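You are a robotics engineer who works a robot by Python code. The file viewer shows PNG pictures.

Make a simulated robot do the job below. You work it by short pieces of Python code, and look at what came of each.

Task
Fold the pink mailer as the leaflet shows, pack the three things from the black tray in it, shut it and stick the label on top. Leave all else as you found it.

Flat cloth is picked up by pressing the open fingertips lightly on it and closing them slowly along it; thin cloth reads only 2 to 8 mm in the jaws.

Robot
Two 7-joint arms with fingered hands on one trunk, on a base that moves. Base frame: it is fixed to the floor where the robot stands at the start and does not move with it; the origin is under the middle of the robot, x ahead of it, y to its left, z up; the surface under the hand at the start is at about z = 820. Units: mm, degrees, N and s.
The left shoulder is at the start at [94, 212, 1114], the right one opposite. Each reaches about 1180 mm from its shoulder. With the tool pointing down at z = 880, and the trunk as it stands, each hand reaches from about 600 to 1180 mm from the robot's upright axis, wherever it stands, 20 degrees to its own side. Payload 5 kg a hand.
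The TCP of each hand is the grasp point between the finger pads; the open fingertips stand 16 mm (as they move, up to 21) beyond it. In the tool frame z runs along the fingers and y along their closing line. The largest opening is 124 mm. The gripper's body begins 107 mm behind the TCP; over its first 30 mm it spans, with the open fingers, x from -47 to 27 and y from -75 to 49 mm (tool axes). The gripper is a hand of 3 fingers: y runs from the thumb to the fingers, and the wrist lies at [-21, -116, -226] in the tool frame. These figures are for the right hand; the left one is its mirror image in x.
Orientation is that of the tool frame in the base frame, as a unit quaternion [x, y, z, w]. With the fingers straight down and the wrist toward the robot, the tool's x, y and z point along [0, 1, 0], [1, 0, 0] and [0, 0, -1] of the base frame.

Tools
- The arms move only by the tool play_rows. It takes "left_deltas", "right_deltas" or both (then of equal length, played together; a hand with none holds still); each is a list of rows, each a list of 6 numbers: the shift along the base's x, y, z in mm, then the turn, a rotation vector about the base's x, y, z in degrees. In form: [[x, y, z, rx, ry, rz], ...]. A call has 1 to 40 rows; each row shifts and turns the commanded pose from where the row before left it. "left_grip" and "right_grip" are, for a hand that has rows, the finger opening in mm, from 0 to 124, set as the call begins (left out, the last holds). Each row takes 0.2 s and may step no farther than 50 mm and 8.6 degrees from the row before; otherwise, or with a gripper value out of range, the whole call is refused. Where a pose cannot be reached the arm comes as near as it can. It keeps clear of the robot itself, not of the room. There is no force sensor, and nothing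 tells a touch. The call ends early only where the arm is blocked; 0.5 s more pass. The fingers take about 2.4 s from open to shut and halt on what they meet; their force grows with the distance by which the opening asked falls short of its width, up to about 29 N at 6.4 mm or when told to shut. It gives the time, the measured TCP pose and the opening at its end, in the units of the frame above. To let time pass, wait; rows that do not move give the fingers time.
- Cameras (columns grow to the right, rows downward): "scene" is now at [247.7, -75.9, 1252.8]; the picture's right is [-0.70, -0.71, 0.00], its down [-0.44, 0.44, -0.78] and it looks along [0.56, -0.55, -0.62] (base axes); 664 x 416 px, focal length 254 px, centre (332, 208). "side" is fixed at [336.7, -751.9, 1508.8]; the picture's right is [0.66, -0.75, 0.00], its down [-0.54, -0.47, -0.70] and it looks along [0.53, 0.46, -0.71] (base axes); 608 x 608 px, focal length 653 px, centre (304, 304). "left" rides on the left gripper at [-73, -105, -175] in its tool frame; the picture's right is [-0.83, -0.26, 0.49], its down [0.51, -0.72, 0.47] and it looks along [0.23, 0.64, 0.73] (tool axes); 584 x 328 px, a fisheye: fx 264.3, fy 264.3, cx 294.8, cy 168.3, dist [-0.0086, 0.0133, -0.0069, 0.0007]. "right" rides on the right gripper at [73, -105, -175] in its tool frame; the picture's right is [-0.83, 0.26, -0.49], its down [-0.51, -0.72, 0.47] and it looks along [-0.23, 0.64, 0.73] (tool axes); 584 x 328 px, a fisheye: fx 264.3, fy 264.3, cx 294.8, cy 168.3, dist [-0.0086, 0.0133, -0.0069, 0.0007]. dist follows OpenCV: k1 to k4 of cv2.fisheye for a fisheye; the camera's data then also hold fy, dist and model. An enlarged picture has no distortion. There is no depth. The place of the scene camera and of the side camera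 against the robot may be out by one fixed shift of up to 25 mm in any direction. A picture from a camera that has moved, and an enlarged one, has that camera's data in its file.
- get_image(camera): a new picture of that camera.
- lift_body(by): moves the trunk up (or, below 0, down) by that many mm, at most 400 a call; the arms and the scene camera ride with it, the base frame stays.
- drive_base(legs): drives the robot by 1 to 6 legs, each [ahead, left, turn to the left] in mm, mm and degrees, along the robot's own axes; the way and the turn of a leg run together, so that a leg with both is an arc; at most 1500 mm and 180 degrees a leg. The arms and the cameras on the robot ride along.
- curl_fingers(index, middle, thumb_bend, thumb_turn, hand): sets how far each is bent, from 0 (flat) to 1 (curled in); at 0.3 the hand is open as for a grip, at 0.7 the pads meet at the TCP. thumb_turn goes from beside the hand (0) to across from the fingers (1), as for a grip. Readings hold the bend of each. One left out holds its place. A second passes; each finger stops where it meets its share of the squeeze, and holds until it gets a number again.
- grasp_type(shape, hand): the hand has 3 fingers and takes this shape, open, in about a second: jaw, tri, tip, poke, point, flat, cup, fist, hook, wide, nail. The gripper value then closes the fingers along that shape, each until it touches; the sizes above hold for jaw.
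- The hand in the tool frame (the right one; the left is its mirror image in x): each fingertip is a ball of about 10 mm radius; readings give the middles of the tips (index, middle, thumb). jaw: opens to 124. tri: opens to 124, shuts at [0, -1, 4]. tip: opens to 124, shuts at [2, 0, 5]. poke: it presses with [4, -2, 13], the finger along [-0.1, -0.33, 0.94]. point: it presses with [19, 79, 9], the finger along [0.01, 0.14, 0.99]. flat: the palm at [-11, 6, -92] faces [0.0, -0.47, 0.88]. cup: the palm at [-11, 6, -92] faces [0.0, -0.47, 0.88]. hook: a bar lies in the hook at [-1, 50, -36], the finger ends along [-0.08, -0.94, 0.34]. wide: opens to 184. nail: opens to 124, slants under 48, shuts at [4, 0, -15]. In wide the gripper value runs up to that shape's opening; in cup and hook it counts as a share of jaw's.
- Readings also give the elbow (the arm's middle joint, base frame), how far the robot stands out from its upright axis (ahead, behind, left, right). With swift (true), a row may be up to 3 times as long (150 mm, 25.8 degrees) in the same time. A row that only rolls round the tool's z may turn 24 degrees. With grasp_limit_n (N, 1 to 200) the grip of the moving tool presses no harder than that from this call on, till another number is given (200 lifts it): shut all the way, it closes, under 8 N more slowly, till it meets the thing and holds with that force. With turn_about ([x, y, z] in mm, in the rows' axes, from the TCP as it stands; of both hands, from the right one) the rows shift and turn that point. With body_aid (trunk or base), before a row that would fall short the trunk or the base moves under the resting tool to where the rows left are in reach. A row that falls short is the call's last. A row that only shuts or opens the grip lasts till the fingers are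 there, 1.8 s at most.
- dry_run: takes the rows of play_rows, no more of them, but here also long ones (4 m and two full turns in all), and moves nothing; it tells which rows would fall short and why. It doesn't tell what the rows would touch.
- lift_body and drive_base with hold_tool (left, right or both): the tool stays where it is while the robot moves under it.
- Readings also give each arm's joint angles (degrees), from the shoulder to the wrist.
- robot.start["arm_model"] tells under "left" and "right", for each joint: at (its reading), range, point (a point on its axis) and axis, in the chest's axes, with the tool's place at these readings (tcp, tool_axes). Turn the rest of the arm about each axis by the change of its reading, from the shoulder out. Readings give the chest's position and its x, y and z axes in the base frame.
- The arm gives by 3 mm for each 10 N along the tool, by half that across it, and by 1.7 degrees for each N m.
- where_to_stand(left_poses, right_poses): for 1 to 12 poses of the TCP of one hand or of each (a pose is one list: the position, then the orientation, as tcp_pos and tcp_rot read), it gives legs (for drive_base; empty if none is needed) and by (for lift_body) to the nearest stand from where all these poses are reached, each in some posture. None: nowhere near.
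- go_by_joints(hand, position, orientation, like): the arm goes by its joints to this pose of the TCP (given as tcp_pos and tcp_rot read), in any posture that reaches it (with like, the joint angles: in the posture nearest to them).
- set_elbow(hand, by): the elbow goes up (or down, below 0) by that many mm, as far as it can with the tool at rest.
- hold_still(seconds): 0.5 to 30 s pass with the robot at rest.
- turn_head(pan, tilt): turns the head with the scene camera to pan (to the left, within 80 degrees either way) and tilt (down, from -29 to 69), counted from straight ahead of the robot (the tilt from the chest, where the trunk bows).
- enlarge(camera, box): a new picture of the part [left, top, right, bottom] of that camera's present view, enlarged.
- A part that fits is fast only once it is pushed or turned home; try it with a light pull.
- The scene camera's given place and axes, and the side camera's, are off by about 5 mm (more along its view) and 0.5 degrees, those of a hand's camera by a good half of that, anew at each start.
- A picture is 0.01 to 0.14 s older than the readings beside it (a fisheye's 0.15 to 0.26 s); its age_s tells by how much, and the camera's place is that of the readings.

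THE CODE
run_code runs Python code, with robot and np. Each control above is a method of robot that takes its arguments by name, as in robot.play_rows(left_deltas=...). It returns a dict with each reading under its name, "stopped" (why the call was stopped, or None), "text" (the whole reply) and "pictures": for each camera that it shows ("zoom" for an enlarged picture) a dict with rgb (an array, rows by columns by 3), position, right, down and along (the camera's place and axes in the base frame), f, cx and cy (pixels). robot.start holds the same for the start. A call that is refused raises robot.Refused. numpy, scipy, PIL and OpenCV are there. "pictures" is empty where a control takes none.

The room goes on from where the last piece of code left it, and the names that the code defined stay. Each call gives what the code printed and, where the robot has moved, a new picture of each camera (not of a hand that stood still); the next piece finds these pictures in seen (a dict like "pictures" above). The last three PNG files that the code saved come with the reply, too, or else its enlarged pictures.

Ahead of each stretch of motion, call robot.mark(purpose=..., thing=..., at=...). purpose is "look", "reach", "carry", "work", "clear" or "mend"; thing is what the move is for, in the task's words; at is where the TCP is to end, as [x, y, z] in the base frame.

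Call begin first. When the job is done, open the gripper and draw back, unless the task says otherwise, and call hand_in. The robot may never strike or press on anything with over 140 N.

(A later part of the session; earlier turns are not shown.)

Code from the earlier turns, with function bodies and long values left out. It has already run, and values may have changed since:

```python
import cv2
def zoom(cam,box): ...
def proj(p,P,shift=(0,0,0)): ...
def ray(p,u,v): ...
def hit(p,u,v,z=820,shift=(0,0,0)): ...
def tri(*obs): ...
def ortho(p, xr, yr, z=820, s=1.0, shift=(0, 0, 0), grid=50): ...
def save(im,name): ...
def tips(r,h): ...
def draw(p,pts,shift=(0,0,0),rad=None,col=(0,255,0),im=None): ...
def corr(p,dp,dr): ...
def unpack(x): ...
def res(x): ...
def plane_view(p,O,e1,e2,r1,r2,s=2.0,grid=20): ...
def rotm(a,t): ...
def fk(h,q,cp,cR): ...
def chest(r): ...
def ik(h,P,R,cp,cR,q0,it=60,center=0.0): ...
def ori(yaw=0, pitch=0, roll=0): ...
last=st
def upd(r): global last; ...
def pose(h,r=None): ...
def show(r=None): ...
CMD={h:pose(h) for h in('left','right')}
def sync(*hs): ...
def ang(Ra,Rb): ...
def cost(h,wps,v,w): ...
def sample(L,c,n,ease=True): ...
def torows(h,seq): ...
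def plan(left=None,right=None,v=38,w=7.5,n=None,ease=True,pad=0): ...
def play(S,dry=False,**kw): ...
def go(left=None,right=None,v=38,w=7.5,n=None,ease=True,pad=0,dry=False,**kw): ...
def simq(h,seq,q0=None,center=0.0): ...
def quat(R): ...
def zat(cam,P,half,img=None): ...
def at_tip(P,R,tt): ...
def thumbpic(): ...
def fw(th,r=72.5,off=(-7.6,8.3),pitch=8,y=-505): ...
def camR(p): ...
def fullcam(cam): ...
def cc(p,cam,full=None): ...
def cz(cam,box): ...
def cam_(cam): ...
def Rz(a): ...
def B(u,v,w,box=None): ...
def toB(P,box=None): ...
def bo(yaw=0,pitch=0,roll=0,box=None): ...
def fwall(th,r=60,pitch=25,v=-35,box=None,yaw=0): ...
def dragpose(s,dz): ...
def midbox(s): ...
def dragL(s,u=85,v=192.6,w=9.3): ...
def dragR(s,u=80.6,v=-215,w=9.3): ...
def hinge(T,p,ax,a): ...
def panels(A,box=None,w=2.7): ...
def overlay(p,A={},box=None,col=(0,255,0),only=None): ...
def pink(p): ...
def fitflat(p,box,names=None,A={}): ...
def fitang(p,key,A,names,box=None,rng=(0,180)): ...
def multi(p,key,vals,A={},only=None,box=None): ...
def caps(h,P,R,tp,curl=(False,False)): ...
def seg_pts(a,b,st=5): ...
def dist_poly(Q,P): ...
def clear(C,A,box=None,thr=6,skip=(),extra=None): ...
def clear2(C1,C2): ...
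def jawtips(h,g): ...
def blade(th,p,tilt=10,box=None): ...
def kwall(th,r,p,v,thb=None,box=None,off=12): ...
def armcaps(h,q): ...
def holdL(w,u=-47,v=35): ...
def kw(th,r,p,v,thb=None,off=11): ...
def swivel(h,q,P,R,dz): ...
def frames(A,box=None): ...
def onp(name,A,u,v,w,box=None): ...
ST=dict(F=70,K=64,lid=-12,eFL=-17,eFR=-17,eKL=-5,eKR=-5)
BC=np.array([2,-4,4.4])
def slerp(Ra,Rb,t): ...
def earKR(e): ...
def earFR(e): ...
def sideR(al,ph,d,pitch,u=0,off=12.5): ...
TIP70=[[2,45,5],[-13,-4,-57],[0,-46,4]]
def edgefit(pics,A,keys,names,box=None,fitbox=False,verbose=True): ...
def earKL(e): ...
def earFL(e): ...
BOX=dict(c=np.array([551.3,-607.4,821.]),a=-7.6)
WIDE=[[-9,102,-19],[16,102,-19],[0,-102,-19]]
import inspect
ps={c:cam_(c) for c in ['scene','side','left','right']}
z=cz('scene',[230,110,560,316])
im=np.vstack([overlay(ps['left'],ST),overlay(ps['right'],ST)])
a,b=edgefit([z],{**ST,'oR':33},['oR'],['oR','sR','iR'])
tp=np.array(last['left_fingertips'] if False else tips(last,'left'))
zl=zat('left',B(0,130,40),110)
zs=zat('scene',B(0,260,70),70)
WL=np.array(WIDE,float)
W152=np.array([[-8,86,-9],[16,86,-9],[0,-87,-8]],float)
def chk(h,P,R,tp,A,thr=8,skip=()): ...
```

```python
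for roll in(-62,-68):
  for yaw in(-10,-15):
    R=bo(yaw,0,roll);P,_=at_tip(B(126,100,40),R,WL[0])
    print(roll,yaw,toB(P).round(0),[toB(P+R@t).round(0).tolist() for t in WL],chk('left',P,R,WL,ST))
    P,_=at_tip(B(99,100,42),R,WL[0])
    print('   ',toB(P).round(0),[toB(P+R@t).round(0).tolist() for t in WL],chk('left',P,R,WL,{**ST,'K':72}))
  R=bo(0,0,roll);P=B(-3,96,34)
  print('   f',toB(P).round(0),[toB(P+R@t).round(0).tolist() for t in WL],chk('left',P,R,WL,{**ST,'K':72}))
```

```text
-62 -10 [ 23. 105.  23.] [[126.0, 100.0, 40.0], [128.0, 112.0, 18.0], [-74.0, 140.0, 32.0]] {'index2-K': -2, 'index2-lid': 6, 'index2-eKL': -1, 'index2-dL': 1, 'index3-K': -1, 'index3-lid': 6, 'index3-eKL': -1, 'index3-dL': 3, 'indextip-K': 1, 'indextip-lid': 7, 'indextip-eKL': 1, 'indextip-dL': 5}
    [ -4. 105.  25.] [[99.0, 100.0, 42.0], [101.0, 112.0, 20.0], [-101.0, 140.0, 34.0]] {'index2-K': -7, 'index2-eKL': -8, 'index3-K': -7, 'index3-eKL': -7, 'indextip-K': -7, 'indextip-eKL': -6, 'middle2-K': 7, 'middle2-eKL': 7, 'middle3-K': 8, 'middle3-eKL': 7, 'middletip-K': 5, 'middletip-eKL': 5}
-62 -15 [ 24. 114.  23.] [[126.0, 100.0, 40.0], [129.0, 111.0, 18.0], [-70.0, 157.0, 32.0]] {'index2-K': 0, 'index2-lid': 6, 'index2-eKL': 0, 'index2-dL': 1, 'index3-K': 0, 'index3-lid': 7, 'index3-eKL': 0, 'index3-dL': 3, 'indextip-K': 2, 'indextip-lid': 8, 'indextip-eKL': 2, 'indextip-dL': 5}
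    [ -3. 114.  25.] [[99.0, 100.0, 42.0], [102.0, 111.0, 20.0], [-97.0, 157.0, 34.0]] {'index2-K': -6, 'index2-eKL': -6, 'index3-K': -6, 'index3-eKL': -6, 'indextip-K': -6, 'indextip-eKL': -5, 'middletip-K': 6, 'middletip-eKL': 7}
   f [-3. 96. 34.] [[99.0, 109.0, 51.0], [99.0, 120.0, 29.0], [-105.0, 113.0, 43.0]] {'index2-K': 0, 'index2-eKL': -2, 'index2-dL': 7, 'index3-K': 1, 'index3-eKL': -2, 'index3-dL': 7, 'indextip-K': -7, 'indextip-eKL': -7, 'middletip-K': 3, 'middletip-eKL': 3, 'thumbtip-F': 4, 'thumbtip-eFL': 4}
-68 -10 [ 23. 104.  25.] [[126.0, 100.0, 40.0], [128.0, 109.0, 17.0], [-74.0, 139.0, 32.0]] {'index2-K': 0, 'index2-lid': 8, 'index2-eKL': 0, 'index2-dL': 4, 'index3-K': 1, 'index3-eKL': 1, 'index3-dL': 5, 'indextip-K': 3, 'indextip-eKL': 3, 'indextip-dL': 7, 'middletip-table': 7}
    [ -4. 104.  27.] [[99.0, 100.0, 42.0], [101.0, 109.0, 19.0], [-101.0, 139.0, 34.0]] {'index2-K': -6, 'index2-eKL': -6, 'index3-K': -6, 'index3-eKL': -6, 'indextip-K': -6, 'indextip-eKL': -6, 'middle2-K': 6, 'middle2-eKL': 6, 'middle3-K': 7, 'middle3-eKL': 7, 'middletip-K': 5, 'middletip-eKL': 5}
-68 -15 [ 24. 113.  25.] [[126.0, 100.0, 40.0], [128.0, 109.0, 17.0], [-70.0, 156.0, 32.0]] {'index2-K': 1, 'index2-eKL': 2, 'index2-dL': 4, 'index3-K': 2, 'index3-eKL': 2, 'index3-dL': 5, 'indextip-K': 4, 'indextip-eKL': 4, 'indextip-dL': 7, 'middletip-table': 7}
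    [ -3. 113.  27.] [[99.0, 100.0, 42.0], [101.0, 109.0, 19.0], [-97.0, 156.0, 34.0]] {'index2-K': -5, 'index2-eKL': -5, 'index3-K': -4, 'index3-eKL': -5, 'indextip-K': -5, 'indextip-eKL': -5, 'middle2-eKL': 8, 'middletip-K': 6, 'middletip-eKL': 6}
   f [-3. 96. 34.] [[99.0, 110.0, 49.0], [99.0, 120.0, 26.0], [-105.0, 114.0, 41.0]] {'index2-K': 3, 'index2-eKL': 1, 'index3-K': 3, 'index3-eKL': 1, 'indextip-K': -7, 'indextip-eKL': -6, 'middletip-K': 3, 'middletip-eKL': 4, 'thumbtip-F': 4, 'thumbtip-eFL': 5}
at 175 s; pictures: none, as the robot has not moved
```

```python
R1=bo(-10,0,-64);R2=bo(0,0,-64)
W=[at_tip(B(134,140,42),R1,WL[0]),at_tip(B(134,102,39),R1,WL[0]),at_tip(B(100,101,43),R1,WL[0]),(B(-3,94,34),R2)]
S=plan(left=W,v=22,w=4)
o=simq('left',S['left'])
for (p,R),(q,e,m,el) in zip(S['left'],o): print(toB(p).round(0),np.round(q),np.round(e,1),np.round(el))
print(clear2(caps('left',*W[-1],WL),caps('right',*pose('right'),last['right_fingertips'])))
r=play(S,dry=True)
```

```text
[  9. 184.  74.] [ 137.   57. -123.  117.  128.    1.   30.] 0.0 [ 264.  128. 1158.]
[ 14. 174.  62.] [ 129.   57. -115.  115.  126.   -3.   29.] 0.0 [ 269.  126. 1123.]
[ 21. 163.  48.] [ 120.   56. -105.  112.  126.   -7.   25.] 0.0 [ 274.  121. 1082.]
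[ 27. 152.  34.] [112.  55. -97. 109. 127. -12.  21.] 0.0 [ 280.  112. 1047.]
[ 31. 138.  25.] [110.  53. -95. 107. 128. -13.  18.] 0.0 [ 289.  101. 1031.]
[ 31. 119.  24.] [112.  51. -98. 108. 127. -10.  21.] 0.0 [ 302.   91. 1039.]
[ 24. 107.  23.] [ 114.   50. -101.  109.  126.   -8.   23.] 0.0 [ 309.   87. 1049.]
[  5. 106.  26.] [ 117.   51. -104.  112.  125.   -6.   24.] 0.0 [ 304.   94. 1062.]
[ -3. 103.  28.] [ 123.   51. -113.  115.  124.    1.   28.] 0.0 [ 310.   91. 1094.]
[-3. 99. 31.] [ 132.   48. -124.  117.  128.   10.   30.] 0.0 [ 326.   76. 1141.]
[-3. 96. 33.] [ 137.   45. -130.  119.  133.   16.   29.] 0.0 [ 336.   62. 1169.]
[-3. 94. 34.] [ 139.   44. -132.  120.  136.   19.   28.] 0.0 [ 340.   55. 1181.]
(116, 'indextip', 'middle2')
every row is in reach
left fingertips at the last pose, as now bent (base frame): [[663.0, -514.0, 870.0], [662.0, -505.0, 848.0], [461.0, -483.0, 862.0]]
at 175 s; pictures: scene, left, side
```

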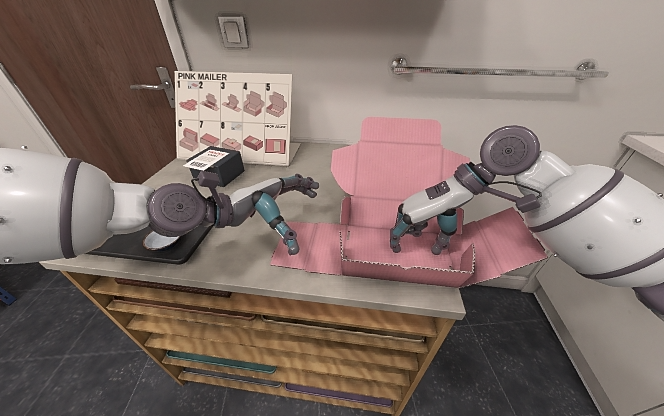

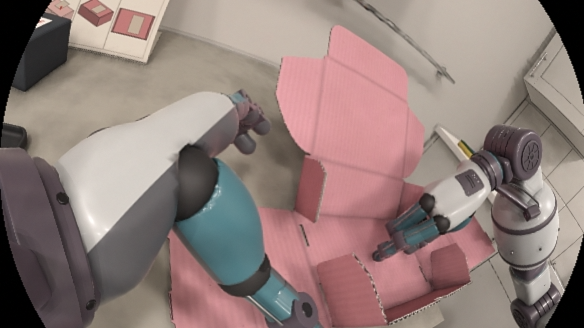

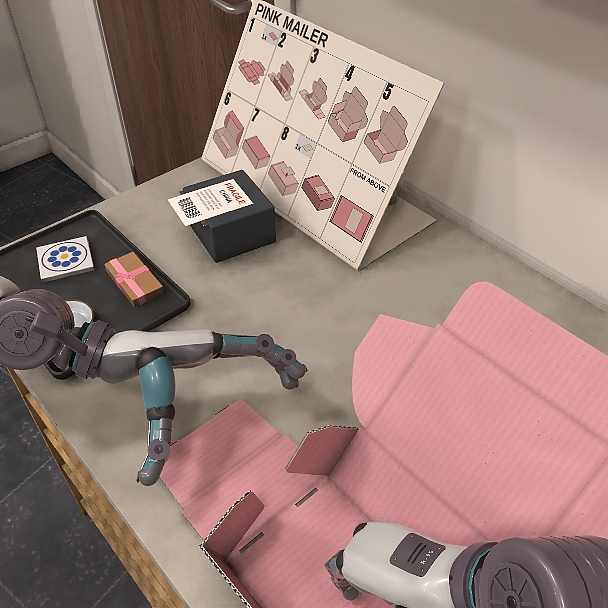

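```python
robot.mark(purpose='work',thing='front and back walls of the pink mailer',at=W[-1][0].tolist())
r=play(S);show()
print([toB(t).round(0) for t in tips(last,'left')])
z=cz('scene',[230,110,560,316]);save(z['rgb'],'a.png')
zl=zat('left',B(0,114,40),130);save(zl['rgb'],'b.png')
zs=cz('side',[130,330,408,608]);save(zs['rgb'],'c.png')
```

```text
left at [ 560.9 -511.4  852.5] err [ 0.1  2.4 -2.5] rot err 0.7 grip 184.0
left [ 560.9 -511.4  852.5] grip 184.0 wide [0.15, 0.16, 0.0, 1.0] q [ 138.   44. -132.  119.  134.   19.   28.] elb [ 338.   57. 1174.] 
   tips [[662.8, -512.5, 869.6], [665.4, -502.5, 846.4], [460.9, -477.3, 859.5]]
right [ 551.8 -648.1  839.1] grip 64.5 tip [0.5, 0.94, 0.49, 1.0] q [ 80.  48. -37. 109.  92. -85. -40.] elb [  247. -1024.   901.] 
   tips [[553.3, -607.8, 835.3], [564.4, -653.4, 898.3], [548.6, -694.8, 834.3]]
t 178.0 base [-106.5, -467.9, 0.0] chest [-33.6, -468.0, 1125.5]
[array([ 98., 109.,  49.]), array([ 99., 119.,  25.]), array([-107.,  117.,   39.])]
at 178 s; pictures: scene, left, side, a.png, b.png, c.png
```

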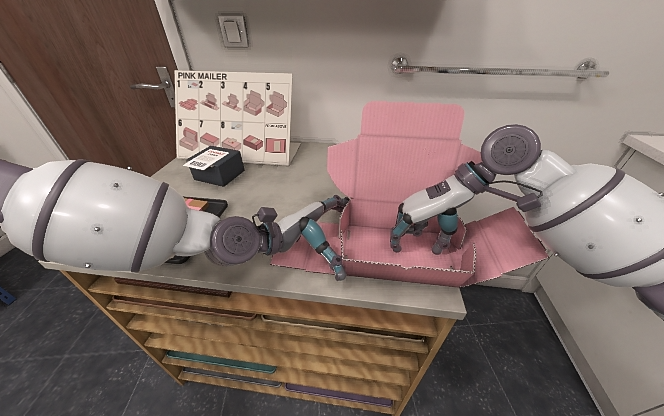

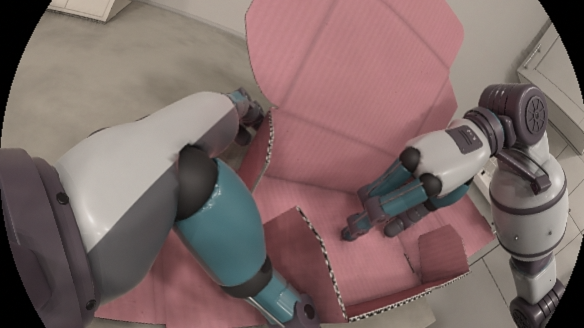

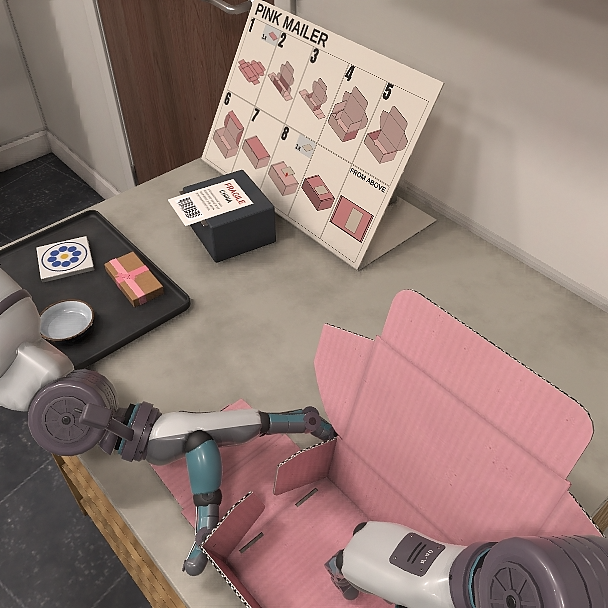

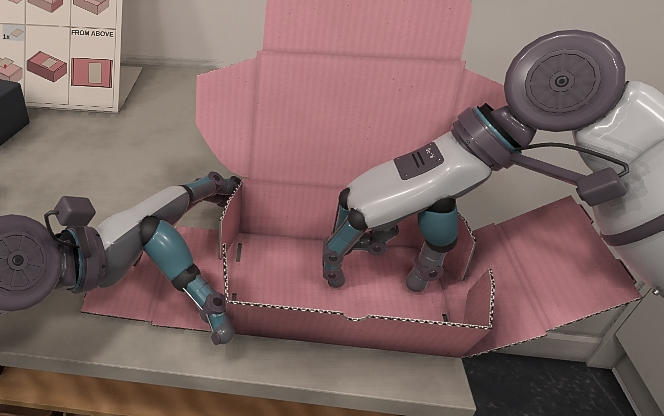

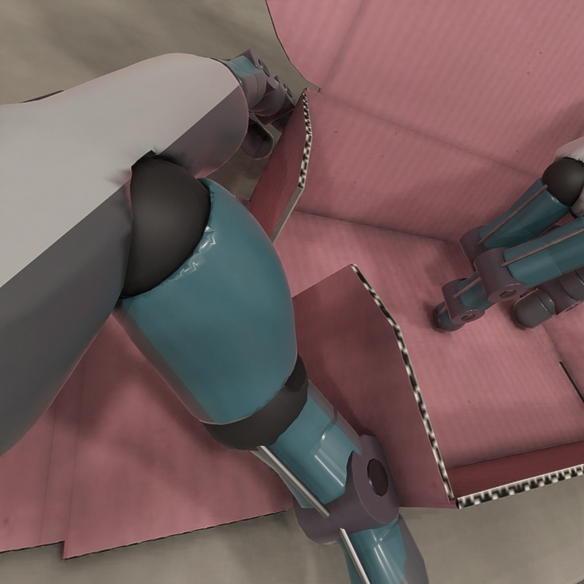

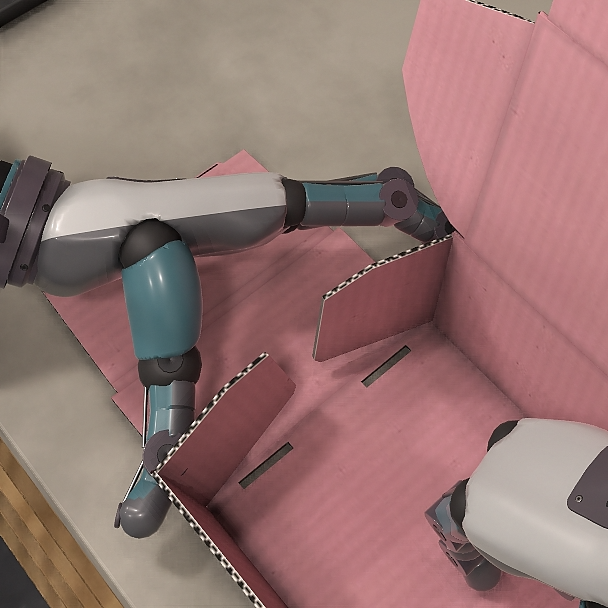

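```python
r=go(left=[(B(-1,88,36),R2)],n=3,pad=3,left_grip=158,grasp_limit_n=8);show()
print([toB(t).round(0) for t in tips(last,'left')],last['left_fingertips'])
z=cz('scene',[230,110,560,316]);save(z['rgb'],'a.png')
zl=zat('right',B(0,-114,40),160);save(zl['rgb'],'b.png')
zs=cz('side',[130,330,408,608]);save(zs['rgb'],'c.png')
```

```text
left at [ 563.6 -513.   856.4] err [ 1.7  7.  -0.6] rot err 1.2 grip 173.3
left [ 563.6 -513.   856.4] grip 173.3 wide [0.17, 0.21, 0.0, 1.0] q [ 138.   44. -131.  119.  134.   17.   29.] elb [ 339.   56. 1174.] 
   tips [[662.0, -515.3, 871.4], [656.8, -512.0, 845.7], [469.9, -485.1, 860.0]]
right [ 551.8 -648.2  839.1] grip 64.6 tip [0.51, 0.94, 0.48, 1.0] q [ 80.  48. -37. 109.  92. -85. -40.] elb [  247. -1024.   901.] 
   tips [[552.8, -610.1, 835.5], [564.3, -653.4, 898.3], [549.0, -695.7, 834.8]]
t 179.4 base [-106.4, -467.9, 0.0] chest [-34.3, -467.2, 1126.8]
[array([ 98., 106.,  50.]), array([ 92., 108.,  25.]), array([-97., 110.,  39.])] [[-7.9, 97.6, -18.2], [16.3, 92.0, -9.0], [2.6, -96.9, -13.4]]
at 179 s; pictures: scene, left, side, a.png, b.png, c.png
```

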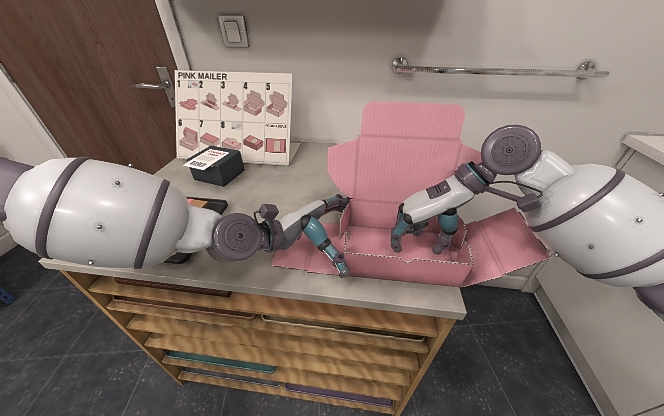

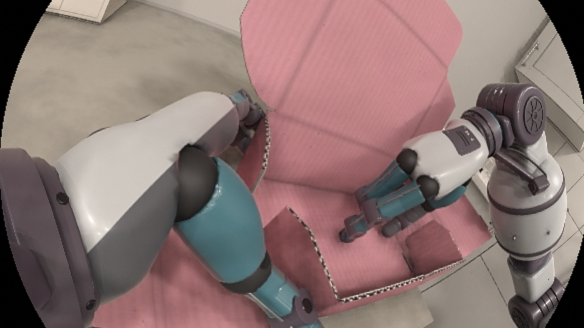

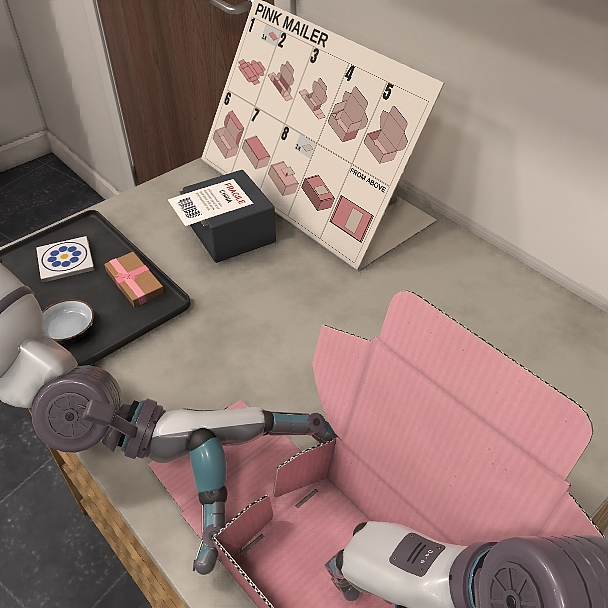

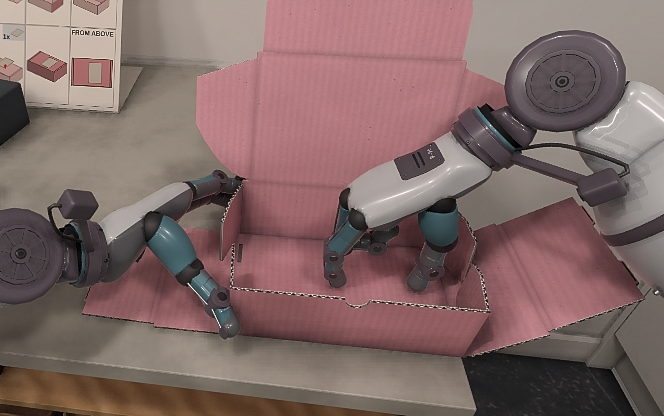

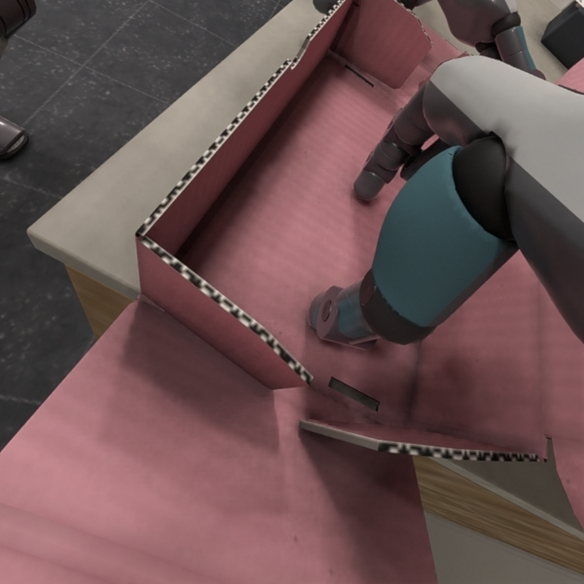

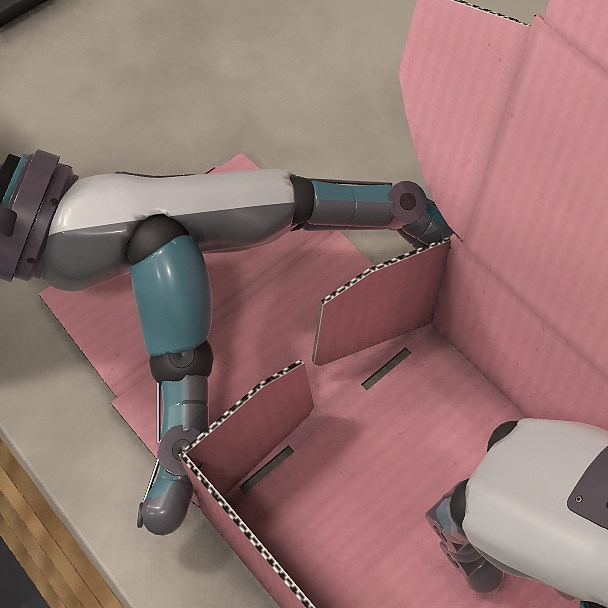

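```python
A={**ST,'F':90,'K':80,'eFL':84,'eKL':72,'eFR':76,'eKR':72,'oR':32}
zr=zl
save(overlay(z,A),'a.png');save(overlay(zr,A),'b.png');save(overlay(zs,A),'c.png')
```

```text
at 179 s; pictures: a.png, b.png, c.png
```

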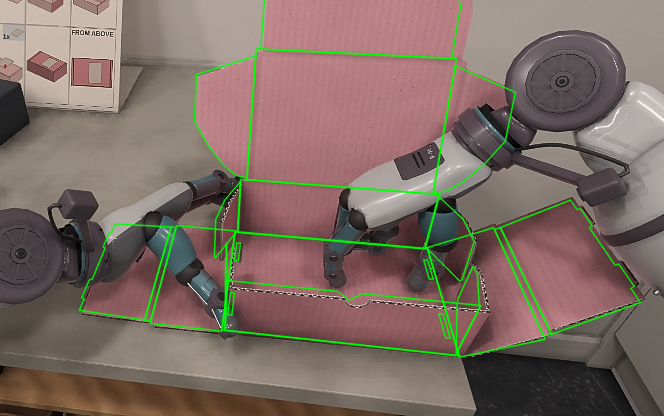

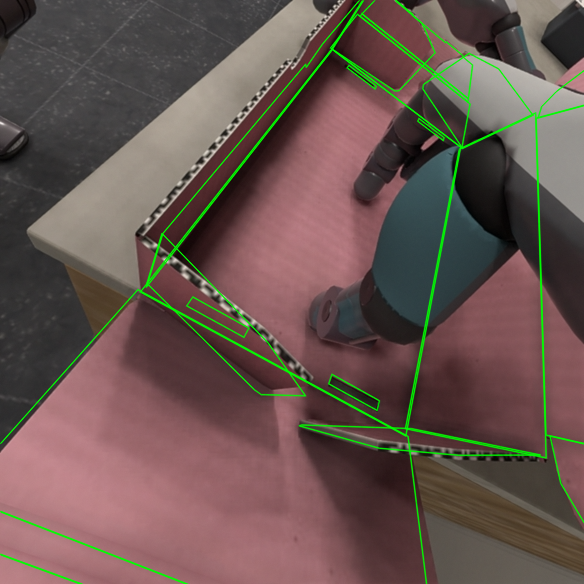

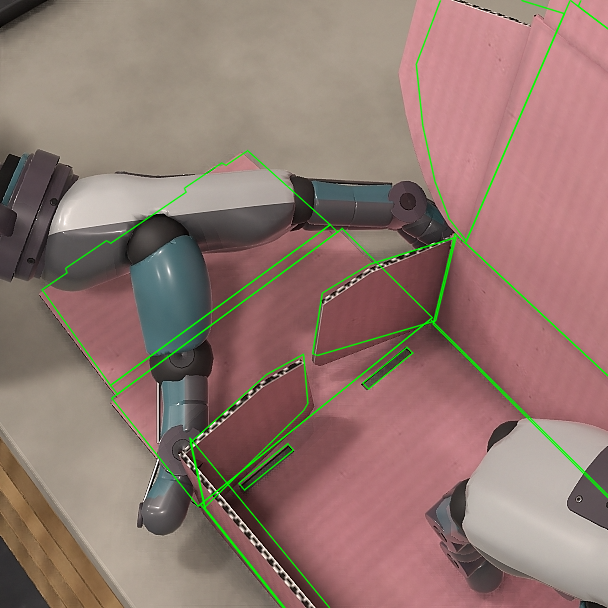

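```python
t=tips(last,'left')
z1=zat('scene',t[2]+[0,10,10],30);z2=zat('side',t[2]+[0,10,10],55);z3=zat('left',B(88,112,40),45)
save(z1['rgb'],'a.png');save(z2['rgb'],'b.png');save(z3['rgb'],'c.png')
for zz in(z1,z2,z3): print(zz['rgb'].shape,[proj(zz,x).round(0) for x in t])
print(last['text'])
```

```text
(416, 664, 3) [array([ 440., -222.]), array([ 429., -157.]), array([372., 233.])]
(608, 608, 3) [array([1138., -261.]), array([1106., -186.]), array([353., 367.])]
(584, 584, 3) [array([364., 231.]), array([287., 362.]), array([ 703., 1689.])]
time_s: 179.4
left_tcp_pos: [563.6, -513.0, 856.4]
left_tcp_rot: [0.644, 0.552, -0.402, 0.344]
left_grip_width: 173.3
left_shape: wide
left_bend: [0.17, 0.21, 0.0, 1.0]
left_fingertips: [[-7.9, 97.6, -18.2], [16.3, 92.0, -9.0], [2.6, -96.9, -13.4]]
left_joint angles: [137.9, 44.4, -130.9, 118.9, 133.7, 17.3, 29.1]
left_elbow: [339.1, 56.5, 1173.9]
right_tcp_pos: [551.8, -648.2, 839.1]
right_tcp_rot: [0.024, 1.0, 0.002, 0.002]
right_grip_width: 64.6
right_shape: tip
right_bend: [0.51, 0.94, 0.48, 1.0]
right_fingertips: [[0.8, 38.1, 3.8], [-13.0, -4.4, -59.2], [0.5, -47.6, 4.1]]
right_joint angles: [80.3, 47.8, -37.0, 109.1, 91.9, -85.3, -40.0]
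right_elbow: [246.7, -1023.9, 900.9]
left joints allow a turn about the tool's z of: [20.0, -30.0]
trunk travel left (down, up): [-306.0, 258.0]
robot x, y, heading: [-106.4, -467.9, 0.0]
stands out: [790.0, 294.0, 621.0, 648.0]
chest position: [-34.3, -467.2, 1126.8]
chest axes: [[0.8229, -0.0002, -0.5682], [-0.0006, 1.0, -0.0013], [0.5682, 0.0014, 0.8229]]
head pan, tilt: [0.0, 38.0]
at 179 s; pictures: a.png, b.png, c.png
```

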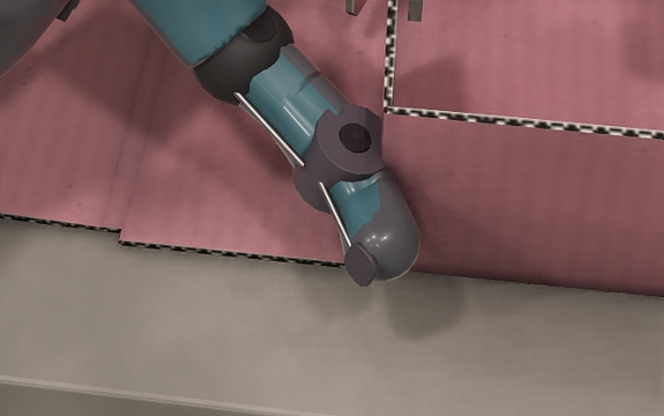

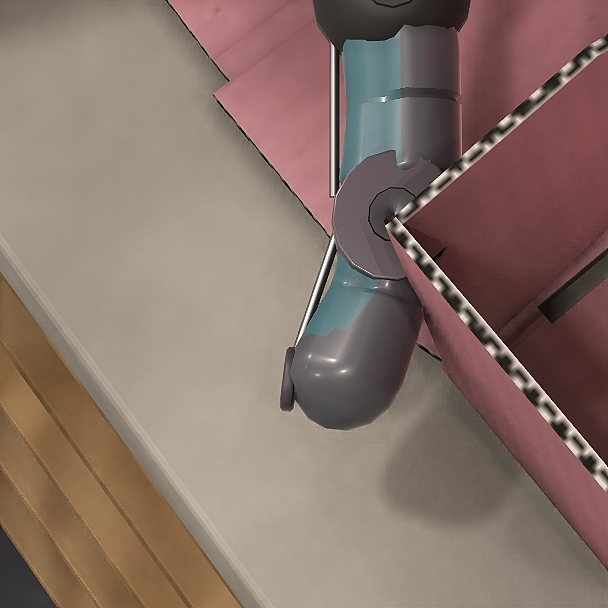

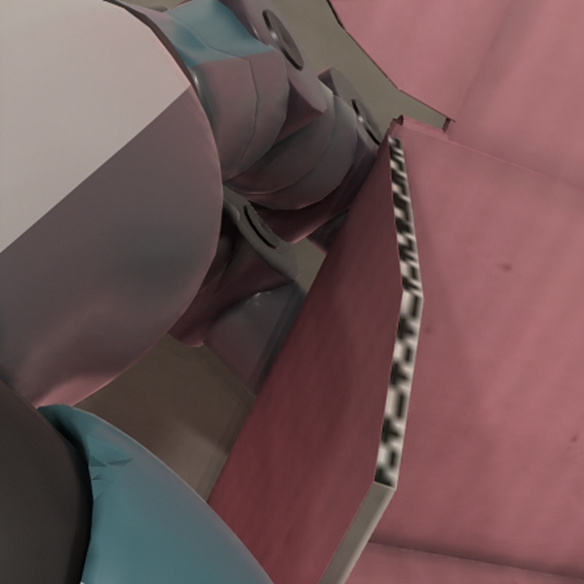

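```python
def earpinch(K,e=78,x=45,h=38,tilt=20,back=0,box=None):
    A={**ST,'K':K,'eKL':e};T=frames(A,box)['eKL'];Rm=T[:3,:3]
    y=Rm@[0,0,1.];z=Rm@np.array([-np.cos(np.radians(tilt)),-np.sin(np.radians(tilt)),0]);x_=np.cross(y,z)
    R=np.column_stack([x_,y,z]);P=(T@[76.5+h,114.5+x,1.35,1])[:3]-z*(4+back)
    return P,R
for K in(55,78,90):
    P,R=earpinch(K);print(K,toB(P).round(0),(Rz(BOX['a']).T@R).round(2).tolist(),chk('left',P,R,jawtips('left',44 if K==55 else 3),{**ST,'K':K,'eKL':75},skip=('eKL',)))
Wout=[at_tip(B(101,103,43),R1,WL[0]),at_tip(B(130,104,40),R1,WL[0]),at_tip(B(134,150,50),R1,WL[0])]
Pa,Ra=earpinch(55,back=70)
Rm_=slerp(R1,Ra,0.45) if 'slerp' in globals() else None
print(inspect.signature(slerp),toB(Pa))
Win=[(B(25,205,95),slerp(R1,Ra,0.15)),(B(35,190,150),slerp(R1,Ra,0.55)),(Pa,Ra)]
save_cmd=dict(CMD)
S1=plan(left=Wout,v=22,w=4);CMD['left']=Wout[-1];S2=plan(left=Win,v=34,w=7.5);CMD['left']=Win[-1]
S3=plan(left=[earpinch(55),earpinch(66),earpinch(78),earpinch(90)],v=25,w=6);CMD.update(save_cmd)
seq=S1['left']+S2['left']+S3['left'];o=simq('left',seq)
CR=caps('right',*pose('right'),last['right_fingertips'])
for i,((p,R),(q,e,m,el)) in enumerate(zip(seq,o)):
    k=i-len(S1['left']);g=184 if k<0 else max(48,184-10.3*k)
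    tp=WL+(np.array(jawtips('left',124))-WL)*min(1,(184-g)/60) if g>124 else jawtips('left',g)
    print(i,toB(p).round(0),np.round(q),np.round(e,1),np.round(el),chk('left',p,R,tp,ST) if 0<=k<len(S2['left']) else '',clear2(caps('left',p,R,tp),CR)[0])
print([ (j['range']) for j in robot.start['arm_model']['left']['joints']] if 'joints' in robot.start['arm_model']['left'] else robot.start['arm_model']['left'].keys())
```

```text
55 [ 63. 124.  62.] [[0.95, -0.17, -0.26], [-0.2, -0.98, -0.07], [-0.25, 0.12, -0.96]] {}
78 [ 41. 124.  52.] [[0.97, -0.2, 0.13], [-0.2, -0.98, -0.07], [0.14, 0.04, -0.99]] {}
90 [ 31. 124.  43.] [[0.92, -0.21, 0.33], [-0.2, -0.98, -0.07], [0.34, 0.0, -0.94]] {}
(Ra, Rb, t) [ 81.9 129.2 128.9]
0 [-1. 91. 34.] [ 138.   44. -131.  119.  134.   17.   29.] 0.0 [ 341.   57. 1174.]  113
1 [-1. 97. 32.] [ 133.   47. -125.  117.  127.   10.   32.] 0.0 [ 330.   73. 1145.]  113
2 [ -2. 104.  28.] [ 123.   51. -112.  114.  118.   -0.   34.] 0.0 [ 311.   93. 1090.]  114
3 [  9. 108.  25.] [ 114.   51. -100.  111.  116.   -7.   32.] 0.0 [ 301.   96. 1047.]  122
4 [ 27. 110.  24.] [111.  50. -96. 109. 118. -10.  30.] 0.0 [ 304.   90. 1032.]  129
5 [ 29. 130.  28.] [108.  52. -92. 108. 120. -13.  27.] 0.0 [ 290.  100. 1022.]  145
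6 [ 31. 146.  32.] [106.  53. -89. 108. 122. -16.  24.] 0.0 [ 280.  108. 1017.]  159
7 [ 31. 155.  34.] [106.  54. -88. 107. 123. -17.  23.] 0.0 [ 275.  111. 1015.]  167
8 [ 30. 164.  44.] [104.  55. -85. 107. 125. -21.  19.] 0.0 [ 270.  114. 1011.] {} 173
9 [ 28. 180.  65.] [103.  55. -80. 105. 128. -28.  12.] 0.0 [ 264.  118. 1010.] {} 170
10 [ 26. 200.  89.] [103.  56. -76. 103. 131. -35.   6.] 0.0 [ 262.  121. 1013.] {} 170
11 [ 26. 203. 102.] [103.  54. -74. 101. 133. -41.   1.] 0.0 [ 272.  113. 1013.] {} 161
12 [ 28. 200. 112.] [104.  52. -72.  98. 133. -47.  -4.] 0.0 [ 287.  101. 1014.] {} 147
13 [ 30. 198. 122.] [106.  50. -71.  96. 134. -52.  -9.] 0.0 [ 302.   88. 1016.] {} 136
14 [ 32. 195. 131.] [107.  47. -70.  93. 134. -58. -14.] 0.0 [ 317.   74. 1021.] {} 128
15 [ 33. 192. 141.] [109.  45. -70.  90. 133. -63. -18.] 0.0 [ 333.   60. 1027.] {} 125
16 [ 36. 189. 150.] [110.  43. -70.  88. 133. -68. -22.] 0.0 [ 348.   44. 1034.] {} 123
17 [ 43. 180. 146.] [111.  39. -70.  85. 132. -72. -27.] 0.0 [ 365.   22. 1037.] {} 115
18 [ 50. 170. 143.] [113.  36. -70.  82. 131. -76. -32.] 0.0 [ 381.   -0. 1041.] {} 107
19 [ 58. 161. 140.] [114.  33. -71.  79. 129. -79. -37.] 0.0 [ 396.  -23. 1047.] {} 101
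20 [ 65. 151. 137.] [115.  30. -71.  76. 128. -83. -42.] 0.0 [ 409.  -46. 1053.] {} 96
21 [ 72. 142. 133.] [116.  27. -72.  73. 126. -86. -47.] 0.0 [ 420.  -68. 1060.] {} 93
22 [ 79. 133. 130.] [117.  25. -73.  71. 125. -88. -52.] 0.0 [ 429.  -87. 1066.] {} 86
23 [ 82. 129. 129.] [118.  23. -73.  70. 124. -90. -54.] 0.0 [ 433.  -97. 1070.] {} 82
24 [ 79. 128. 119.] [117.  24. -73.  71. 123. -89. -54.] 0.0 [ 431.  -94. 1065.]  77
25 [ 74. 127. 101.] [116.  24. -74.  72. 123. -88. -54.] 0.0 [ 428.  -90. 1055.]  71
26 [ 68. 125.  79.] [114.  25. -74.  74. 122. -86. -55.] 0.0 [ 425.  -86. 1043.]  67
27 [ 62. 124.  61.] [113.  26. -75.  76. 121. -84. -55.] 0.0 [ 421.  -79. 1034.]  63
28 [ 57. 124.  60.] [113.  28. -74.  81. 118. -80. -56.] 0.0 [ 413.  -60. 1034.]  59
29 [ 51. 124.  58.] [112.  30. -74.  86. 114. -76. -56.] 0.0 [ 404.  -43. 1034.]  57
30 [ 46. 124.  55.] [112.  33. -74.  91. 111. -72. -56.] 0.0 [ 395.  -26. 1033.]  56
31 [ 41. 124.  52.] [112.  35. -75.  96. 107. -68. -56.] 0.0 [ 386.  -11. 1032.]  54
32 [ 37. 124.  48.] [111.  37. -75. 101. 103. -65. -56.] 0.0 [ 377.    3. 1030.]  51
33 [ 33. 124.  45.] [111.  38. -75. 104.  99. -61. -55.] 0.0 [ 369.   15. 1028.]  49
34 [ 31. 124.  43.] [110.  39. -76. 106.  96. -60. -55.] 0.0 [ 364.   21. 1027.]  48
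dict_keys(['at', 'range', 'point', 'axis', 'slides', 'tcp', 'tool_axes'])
at 179 s; pictures: none, as the robot has not moved
```

```python
print(robot.start['arm_model']['left']['range'])
Pa,Ra=earpinch(55,back=68,tilt=32)
Win=[(B(25,205,95),slerp(R1,Ra,0.15)),(B(35,185,150),slerp(R1,Ra,0.55)),(Pa,Ra)]
robot.mark(purpose='mend',thing='back wall of the pink mailer',at=Pa.tolist())
r=go(left=Wout,v=18,w=4,left_grip=184,grasp_limit_n=200)
if not r.get('stopped'):
    r=go(left=Win,v=34,w=7.5,left_grip=48)
show()
z=cz('scene',[230,110,560,316]);save(overlay(z,ST),'a.png')
zl=zat('left',B(50,120,50),130);save(overlay(zl,ST),'b.png')
zs=cz('side',[130,330,408,608]);save(overlay(zs,ST),'c.png')
```

```text
[[-66.0, 170.0], [-23.0, 147.0], [-147.0, 147.0], [2.0, 144.0], [-164.0, 164.0], [-115.0, 115.0], [-172.0, 172.0]]
left at [ 602.4 -458.   854. ] err [-0.4  0.1 -0.6] rot err 0.5 grip 183.7
left at [ 634.4 -485.3  949.6] err [-0.4  0.2 -0.6] rot err 0.2 grip 48.5
left [ 634.4 -485.3  949.6] grip 48.5 wide [0.55, 0.54, 0.54, 1.0] q [116.  30. -72.  84. 118. -80. -55.] elb [ 412.  -46. 1064.] 
   tips [[616.5, -514.6, 949.2], [639.5, -522.4, 947.6], [644.4, -453.4, 942.7]]
right [ 551.7 -647.   838.7] grip 63.9 tip [0.51, 0.94, 0.48, 1.0] q [ 80.  48. -37. 109.  92. -85. -40.] elb [  245. -1021.   901.] 
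   tips [[553.1, -607.3, 834.7], [564.3, -652.2, 897.9], [547.8, -694.4, 835.9]]
t 185.3 base [-106.5, -467.9, 0.0] chest [-36.2, -469.6, 1126.5]
at 185 s; pictures: scene, left, side, a.png, b.png, c.png
```

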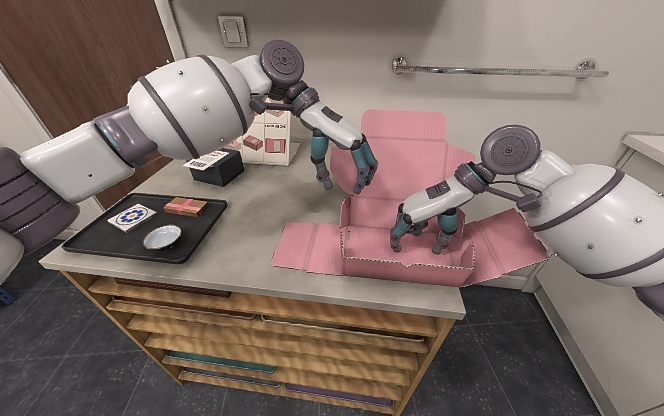

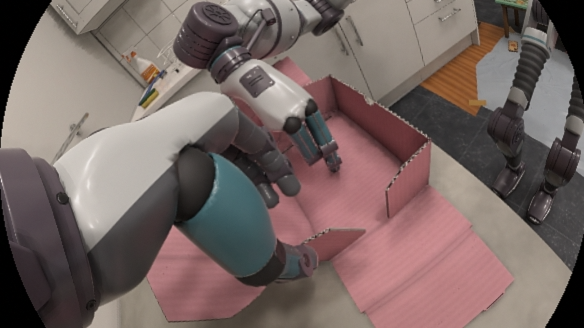

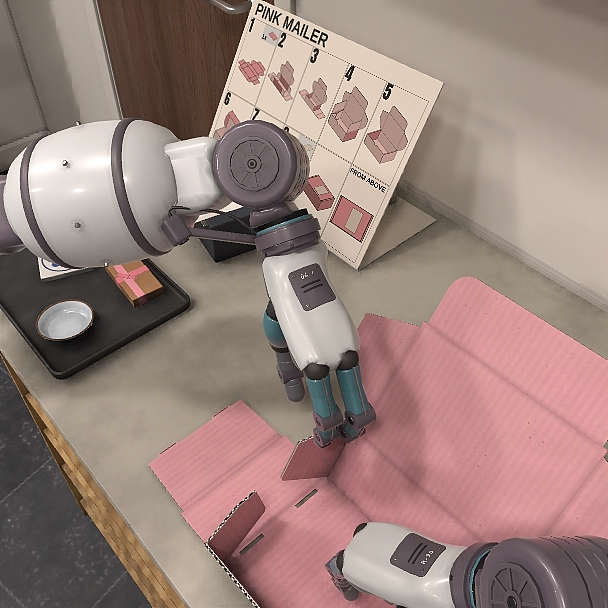

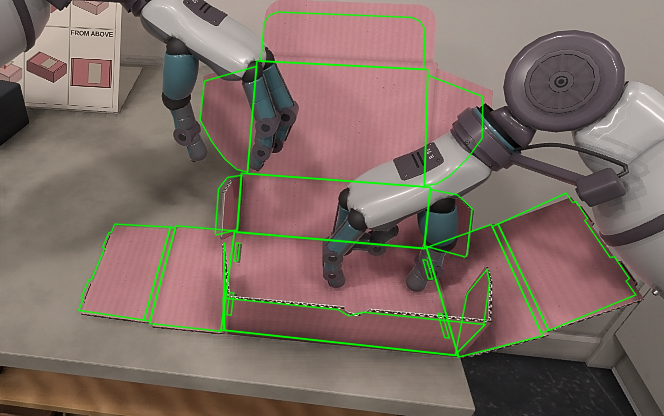

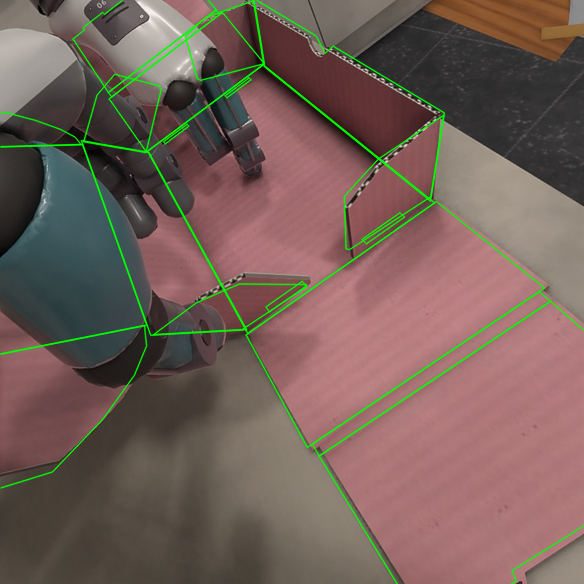

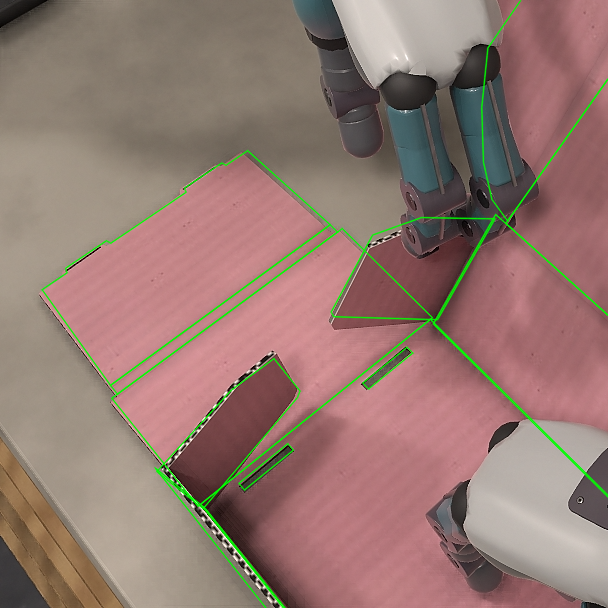

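```python
ST.update(F=77.5,K=59,lid=-14,eKL=75,oR=36)
P,R=earpinch(59,e=77,tilt=32,h=36)
print(chk('left',P,R,jawtips('left',48),ST))
robot.mark(purpose='reach',thing='left back ear of the pink mailer',at=P.tolist())
r=go(left=[(P,R)],v=24,left_grip=26)
r=go(left=[(P,R)],n=1,left_grip=0)
show()
zs=cz('side',[130,330,408,608]);save(overlay(zs,ST),'c.png')
```

```text
{}
left at [ 624.3 -492.4  880.3] err [-0.5 -1.5  0.5] rot err 0.4 grip 22.7
left at [ 624.5 -492.2  879.9] err [-0.3 -1.3  0.1] rot err 0.3 grip 0.1
left [ 624.5 -492.2  879.9] grip 0.1 wide [0.7, 0.7, 0.7, 1.0] q [111.  32. -73.  88. 114. -73. -59.] elb [ 400.  -34. 1027.] 
   tips [[613.9, -499.8, 875.3], [636.5, -506.2, 877.0], [627.1, -484.6, 875.0]]
right [ 551.7 -646.9  838.7] grip 63.9 tip [0.51, 0.94, 0.48, 1.0] q [ 80.  48. -37. 109.  92. -85. -40.] elb [  248. -1021.   901.] 
   tips [[553.1, -607.2, 834.7], [564.3, -652.1, 897.9], [547.8, -694.3, 835.9]]
t 188.2 base [-106.4, -467.9, 0.0] chest [-35.0, -469.7, 1128.9]
at 188 s; pictures: scene, left, side, c.png
```

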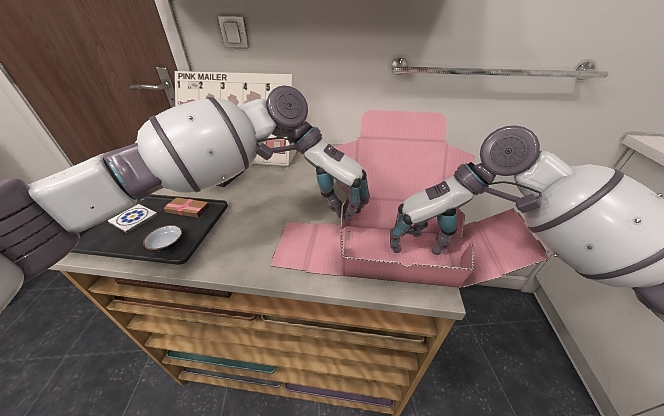

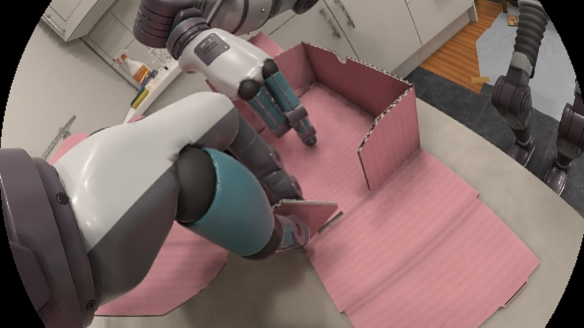

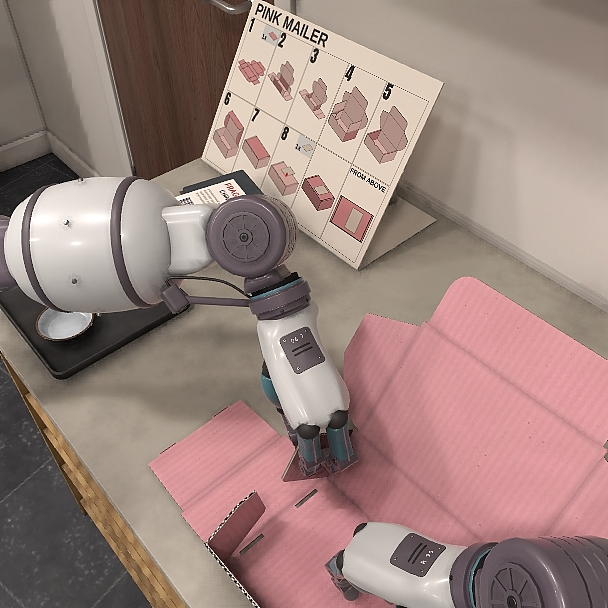

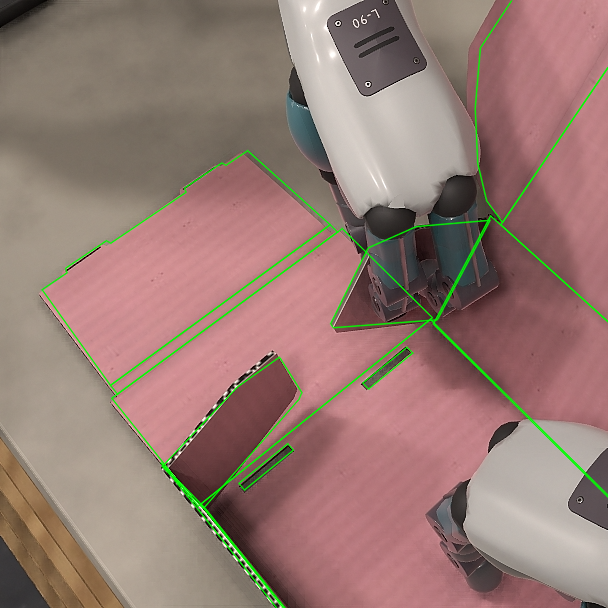

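```python
from scipy.optimize import minimize
def chain(x):
    th,s,i=np.radians(x);p0=np.array([-117.5,1.4]);d=lambda a:np.array([-np.cos(a),np.sin(a)])
    p1=p0+75.5*d(th);p2=p1+6.5*d(th+s);p3=p2+72.5*d(th+s+i);return [p0,p1,p2,p3]
def segd(a,b,c,d):
    # min distance between 2D segments (sampled on a-b)
    t=np.linspace(0,1,12)[:,None];Q=a+(b-a)*t;e=d-c;u=np.clip(((Q-c)@e)/(e@e+1e-9),0,1);d1=np.linalg.norm(Q-(c+u[:,None]*e),axis=1).min()
    e=b-a;Q=np.array([c,d]);u=np.clip(((Q-a)@e)/(e@e+1e-9),0,1);return min(d1,np.linalg.norm(Q-(a+u[:,None]*e),axis=1).min())
def hand2d(P,R,g,h='right',sg=1):
    out=[]
    for n,a,b,r in caps(h,P,R,jawtips(h,g)):
        if n.startswith(('index','thumb','thenar','palm')): out.append((n,toB(a)[1:]*[sg,1],toB(b)[1:]*[sg,1],r+(0.5 if n=='indextip' else -0.5 if n=='thumbtip' else 0)))
    return out
def sim2d(seq,x0=(36,3,3),set0=(43,3,3),h='right',sg=1,sub=6):
    x=np.array(x0,float);st=np.array(set0,float);log=[]
    for (P0,R0_,g0),(P1,R1_,g1) in zip(seq,seq[1:]):
      for t in np.linspace(0,1,sub+1)[1:]:
        H=hand2d(P0+(P1-P0)*t,slerp(R0_,R1_,t),g0+(g1-g0)*t,h,sg)
        def E(x,ret=False):
            c=chain(x);e=0.5*np.sum((x-st)**2)+0.2*max(0,x[0]-70)**2+200*max(0,x[0]-90)**2;con=[]
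            for n,a,b,r in H:
                for k in range(3):
                    pen=r+1.35-segd(a,b,c[k],c[k+1])
                    if pen>0:e+=400*pen**2;con.append((n,'osi'[k],round(pen,1)))
            return con if ret else e
        x=minimize(E,x,method='L-BFGS-B',bounds=[(v-7,v+7) for v in x],options=dict(maxiter=30,eps=1e-3)).x
        st=np.maximum(st,0.5*(x-4))
      log.append((x.copy(),H,E(x,True)))
    return log
def thumbpose(v,w,pitch,g,u=10,h='right',box=None):
    R=bo(90 if h=='right' else -90,pitch,0,box);return at_tip(B(u,v if h=='right' else -v,w,box),R,jawtips(h,g)[2])
G=36
key=[(-305,36,50),(-275,36,50),(-245,44,50),(-215,50,50),(-185,55,50),(-160,57,50),(-142,57,50),(-130,57,50),(-130,56,40),(-130,54,30),(-130,52,20),(-130,49,10),(-130,45,2)]
seq=[(*thumbpose(v,w,p,G),G) for v,w,p in key]+[(*thumbpose(-130,42,0,22),22),(*thumbpose(-130,40,0,10),10)]
log=sim2d(seq)
im=np.full((620,1400,3),255,np.uint8)
for k,(x,H,con) in enumerate(log):
    print(k+1,toB(seq[k+1][0]).round(0),x.round(0),con)
    ox,oy=(k%5)*280+250,(k//5)*200+190;f=lambda p:(int(ox+(p[0]+60)*0.95),int(oy-p[1]*0.95))
    for n,a,b,r in H: cv2.line(im,f(a),f(b),(150,150,170),int(2*r*0.95))
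    c=chain(x)
    for a,b in zip(c,c[1:]):cv2.line(im,f(a),f(b),(220,40,80),2)
    cv2.line(im,f([-117,1]),f([-40,1]),(220,40,80),2)
save(im,'a.png')
```

```text
1 [  10. -259.   61.] [43.  3.  3.] []
2 [  10. -229.   69.] [47.  6.  6.] []
3 [  10. -199.   75.] [43.  3.  3.] []
4 [  10. -169.   80.] [46.  3.  3.] [('thumbtip', 'i', np.float64(0.0))]
5 [  10. -144.   82.] [63.  3.  3.] [('thumbtip', 'o', np.float64(0.0))]
6 [  10. -126.   82.] [78. -5. -5.] [('index1', 'i', np.float64(0.0)), ('thumbtip', 'o', np.float64(0.1))]
7 [  10. -114.   82.] [ 90. -13. -12.] [('index1', 'i', np.float64(0.0)), ('thumbtip', 'o', np.float64(0.1))]
8 [  10. -110.   78.] [90. -8. -7.] [('index1', 'i', np.float64(0.0)), ('thumbtip', 'o', np.float64(0.1))]
9 [  10. -107.   72.] [90. -6. -6.] [('palm', 'i', np.float64(0.0)), ('palm', 'i', np.float64(0.0)), ('thumbtip', 'o', np.float64(0.1))]
10 [  10. -104.   66.] [90. -5. -5.] [('palm', 'i', np.float64(0.0)), ('palm', 'i', np.float64(0.0)), ('thumbtip', 'o', np.float64(0.1))]
11 [  10. -102.   58.] [90. -3. -2.] [('palm', 'i', np.float64(0.0)), ('palm', 'i', np.float64(0.0)), ('thumbtip', 'o', np.float64(0.1))]
12 [  10. -101.   50.] [ 90.  21. -23.] [('palm', 'i', np.float64(2.1)), ('palm', 'i', np.float64(2.1)), ('thenar', 'i', np.float64(2.1))]
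13 [  10. -108.   46.] [ 90.  57. -64.] [('palm', 'i', np.float64(2.6)), ('palm', 'i', np.float64(2.6)), ('thenar', 'i', np.float64(2.9))]
14 [  10. -114.   44.] [  91.   93. -105.] [('palm', 'i', np.float64(1.4)), ('palm', 'i', np.float64(1.4)), ('thenar', 'i', np.float64(1.7))]
at 188 s; pictures: a.png
```

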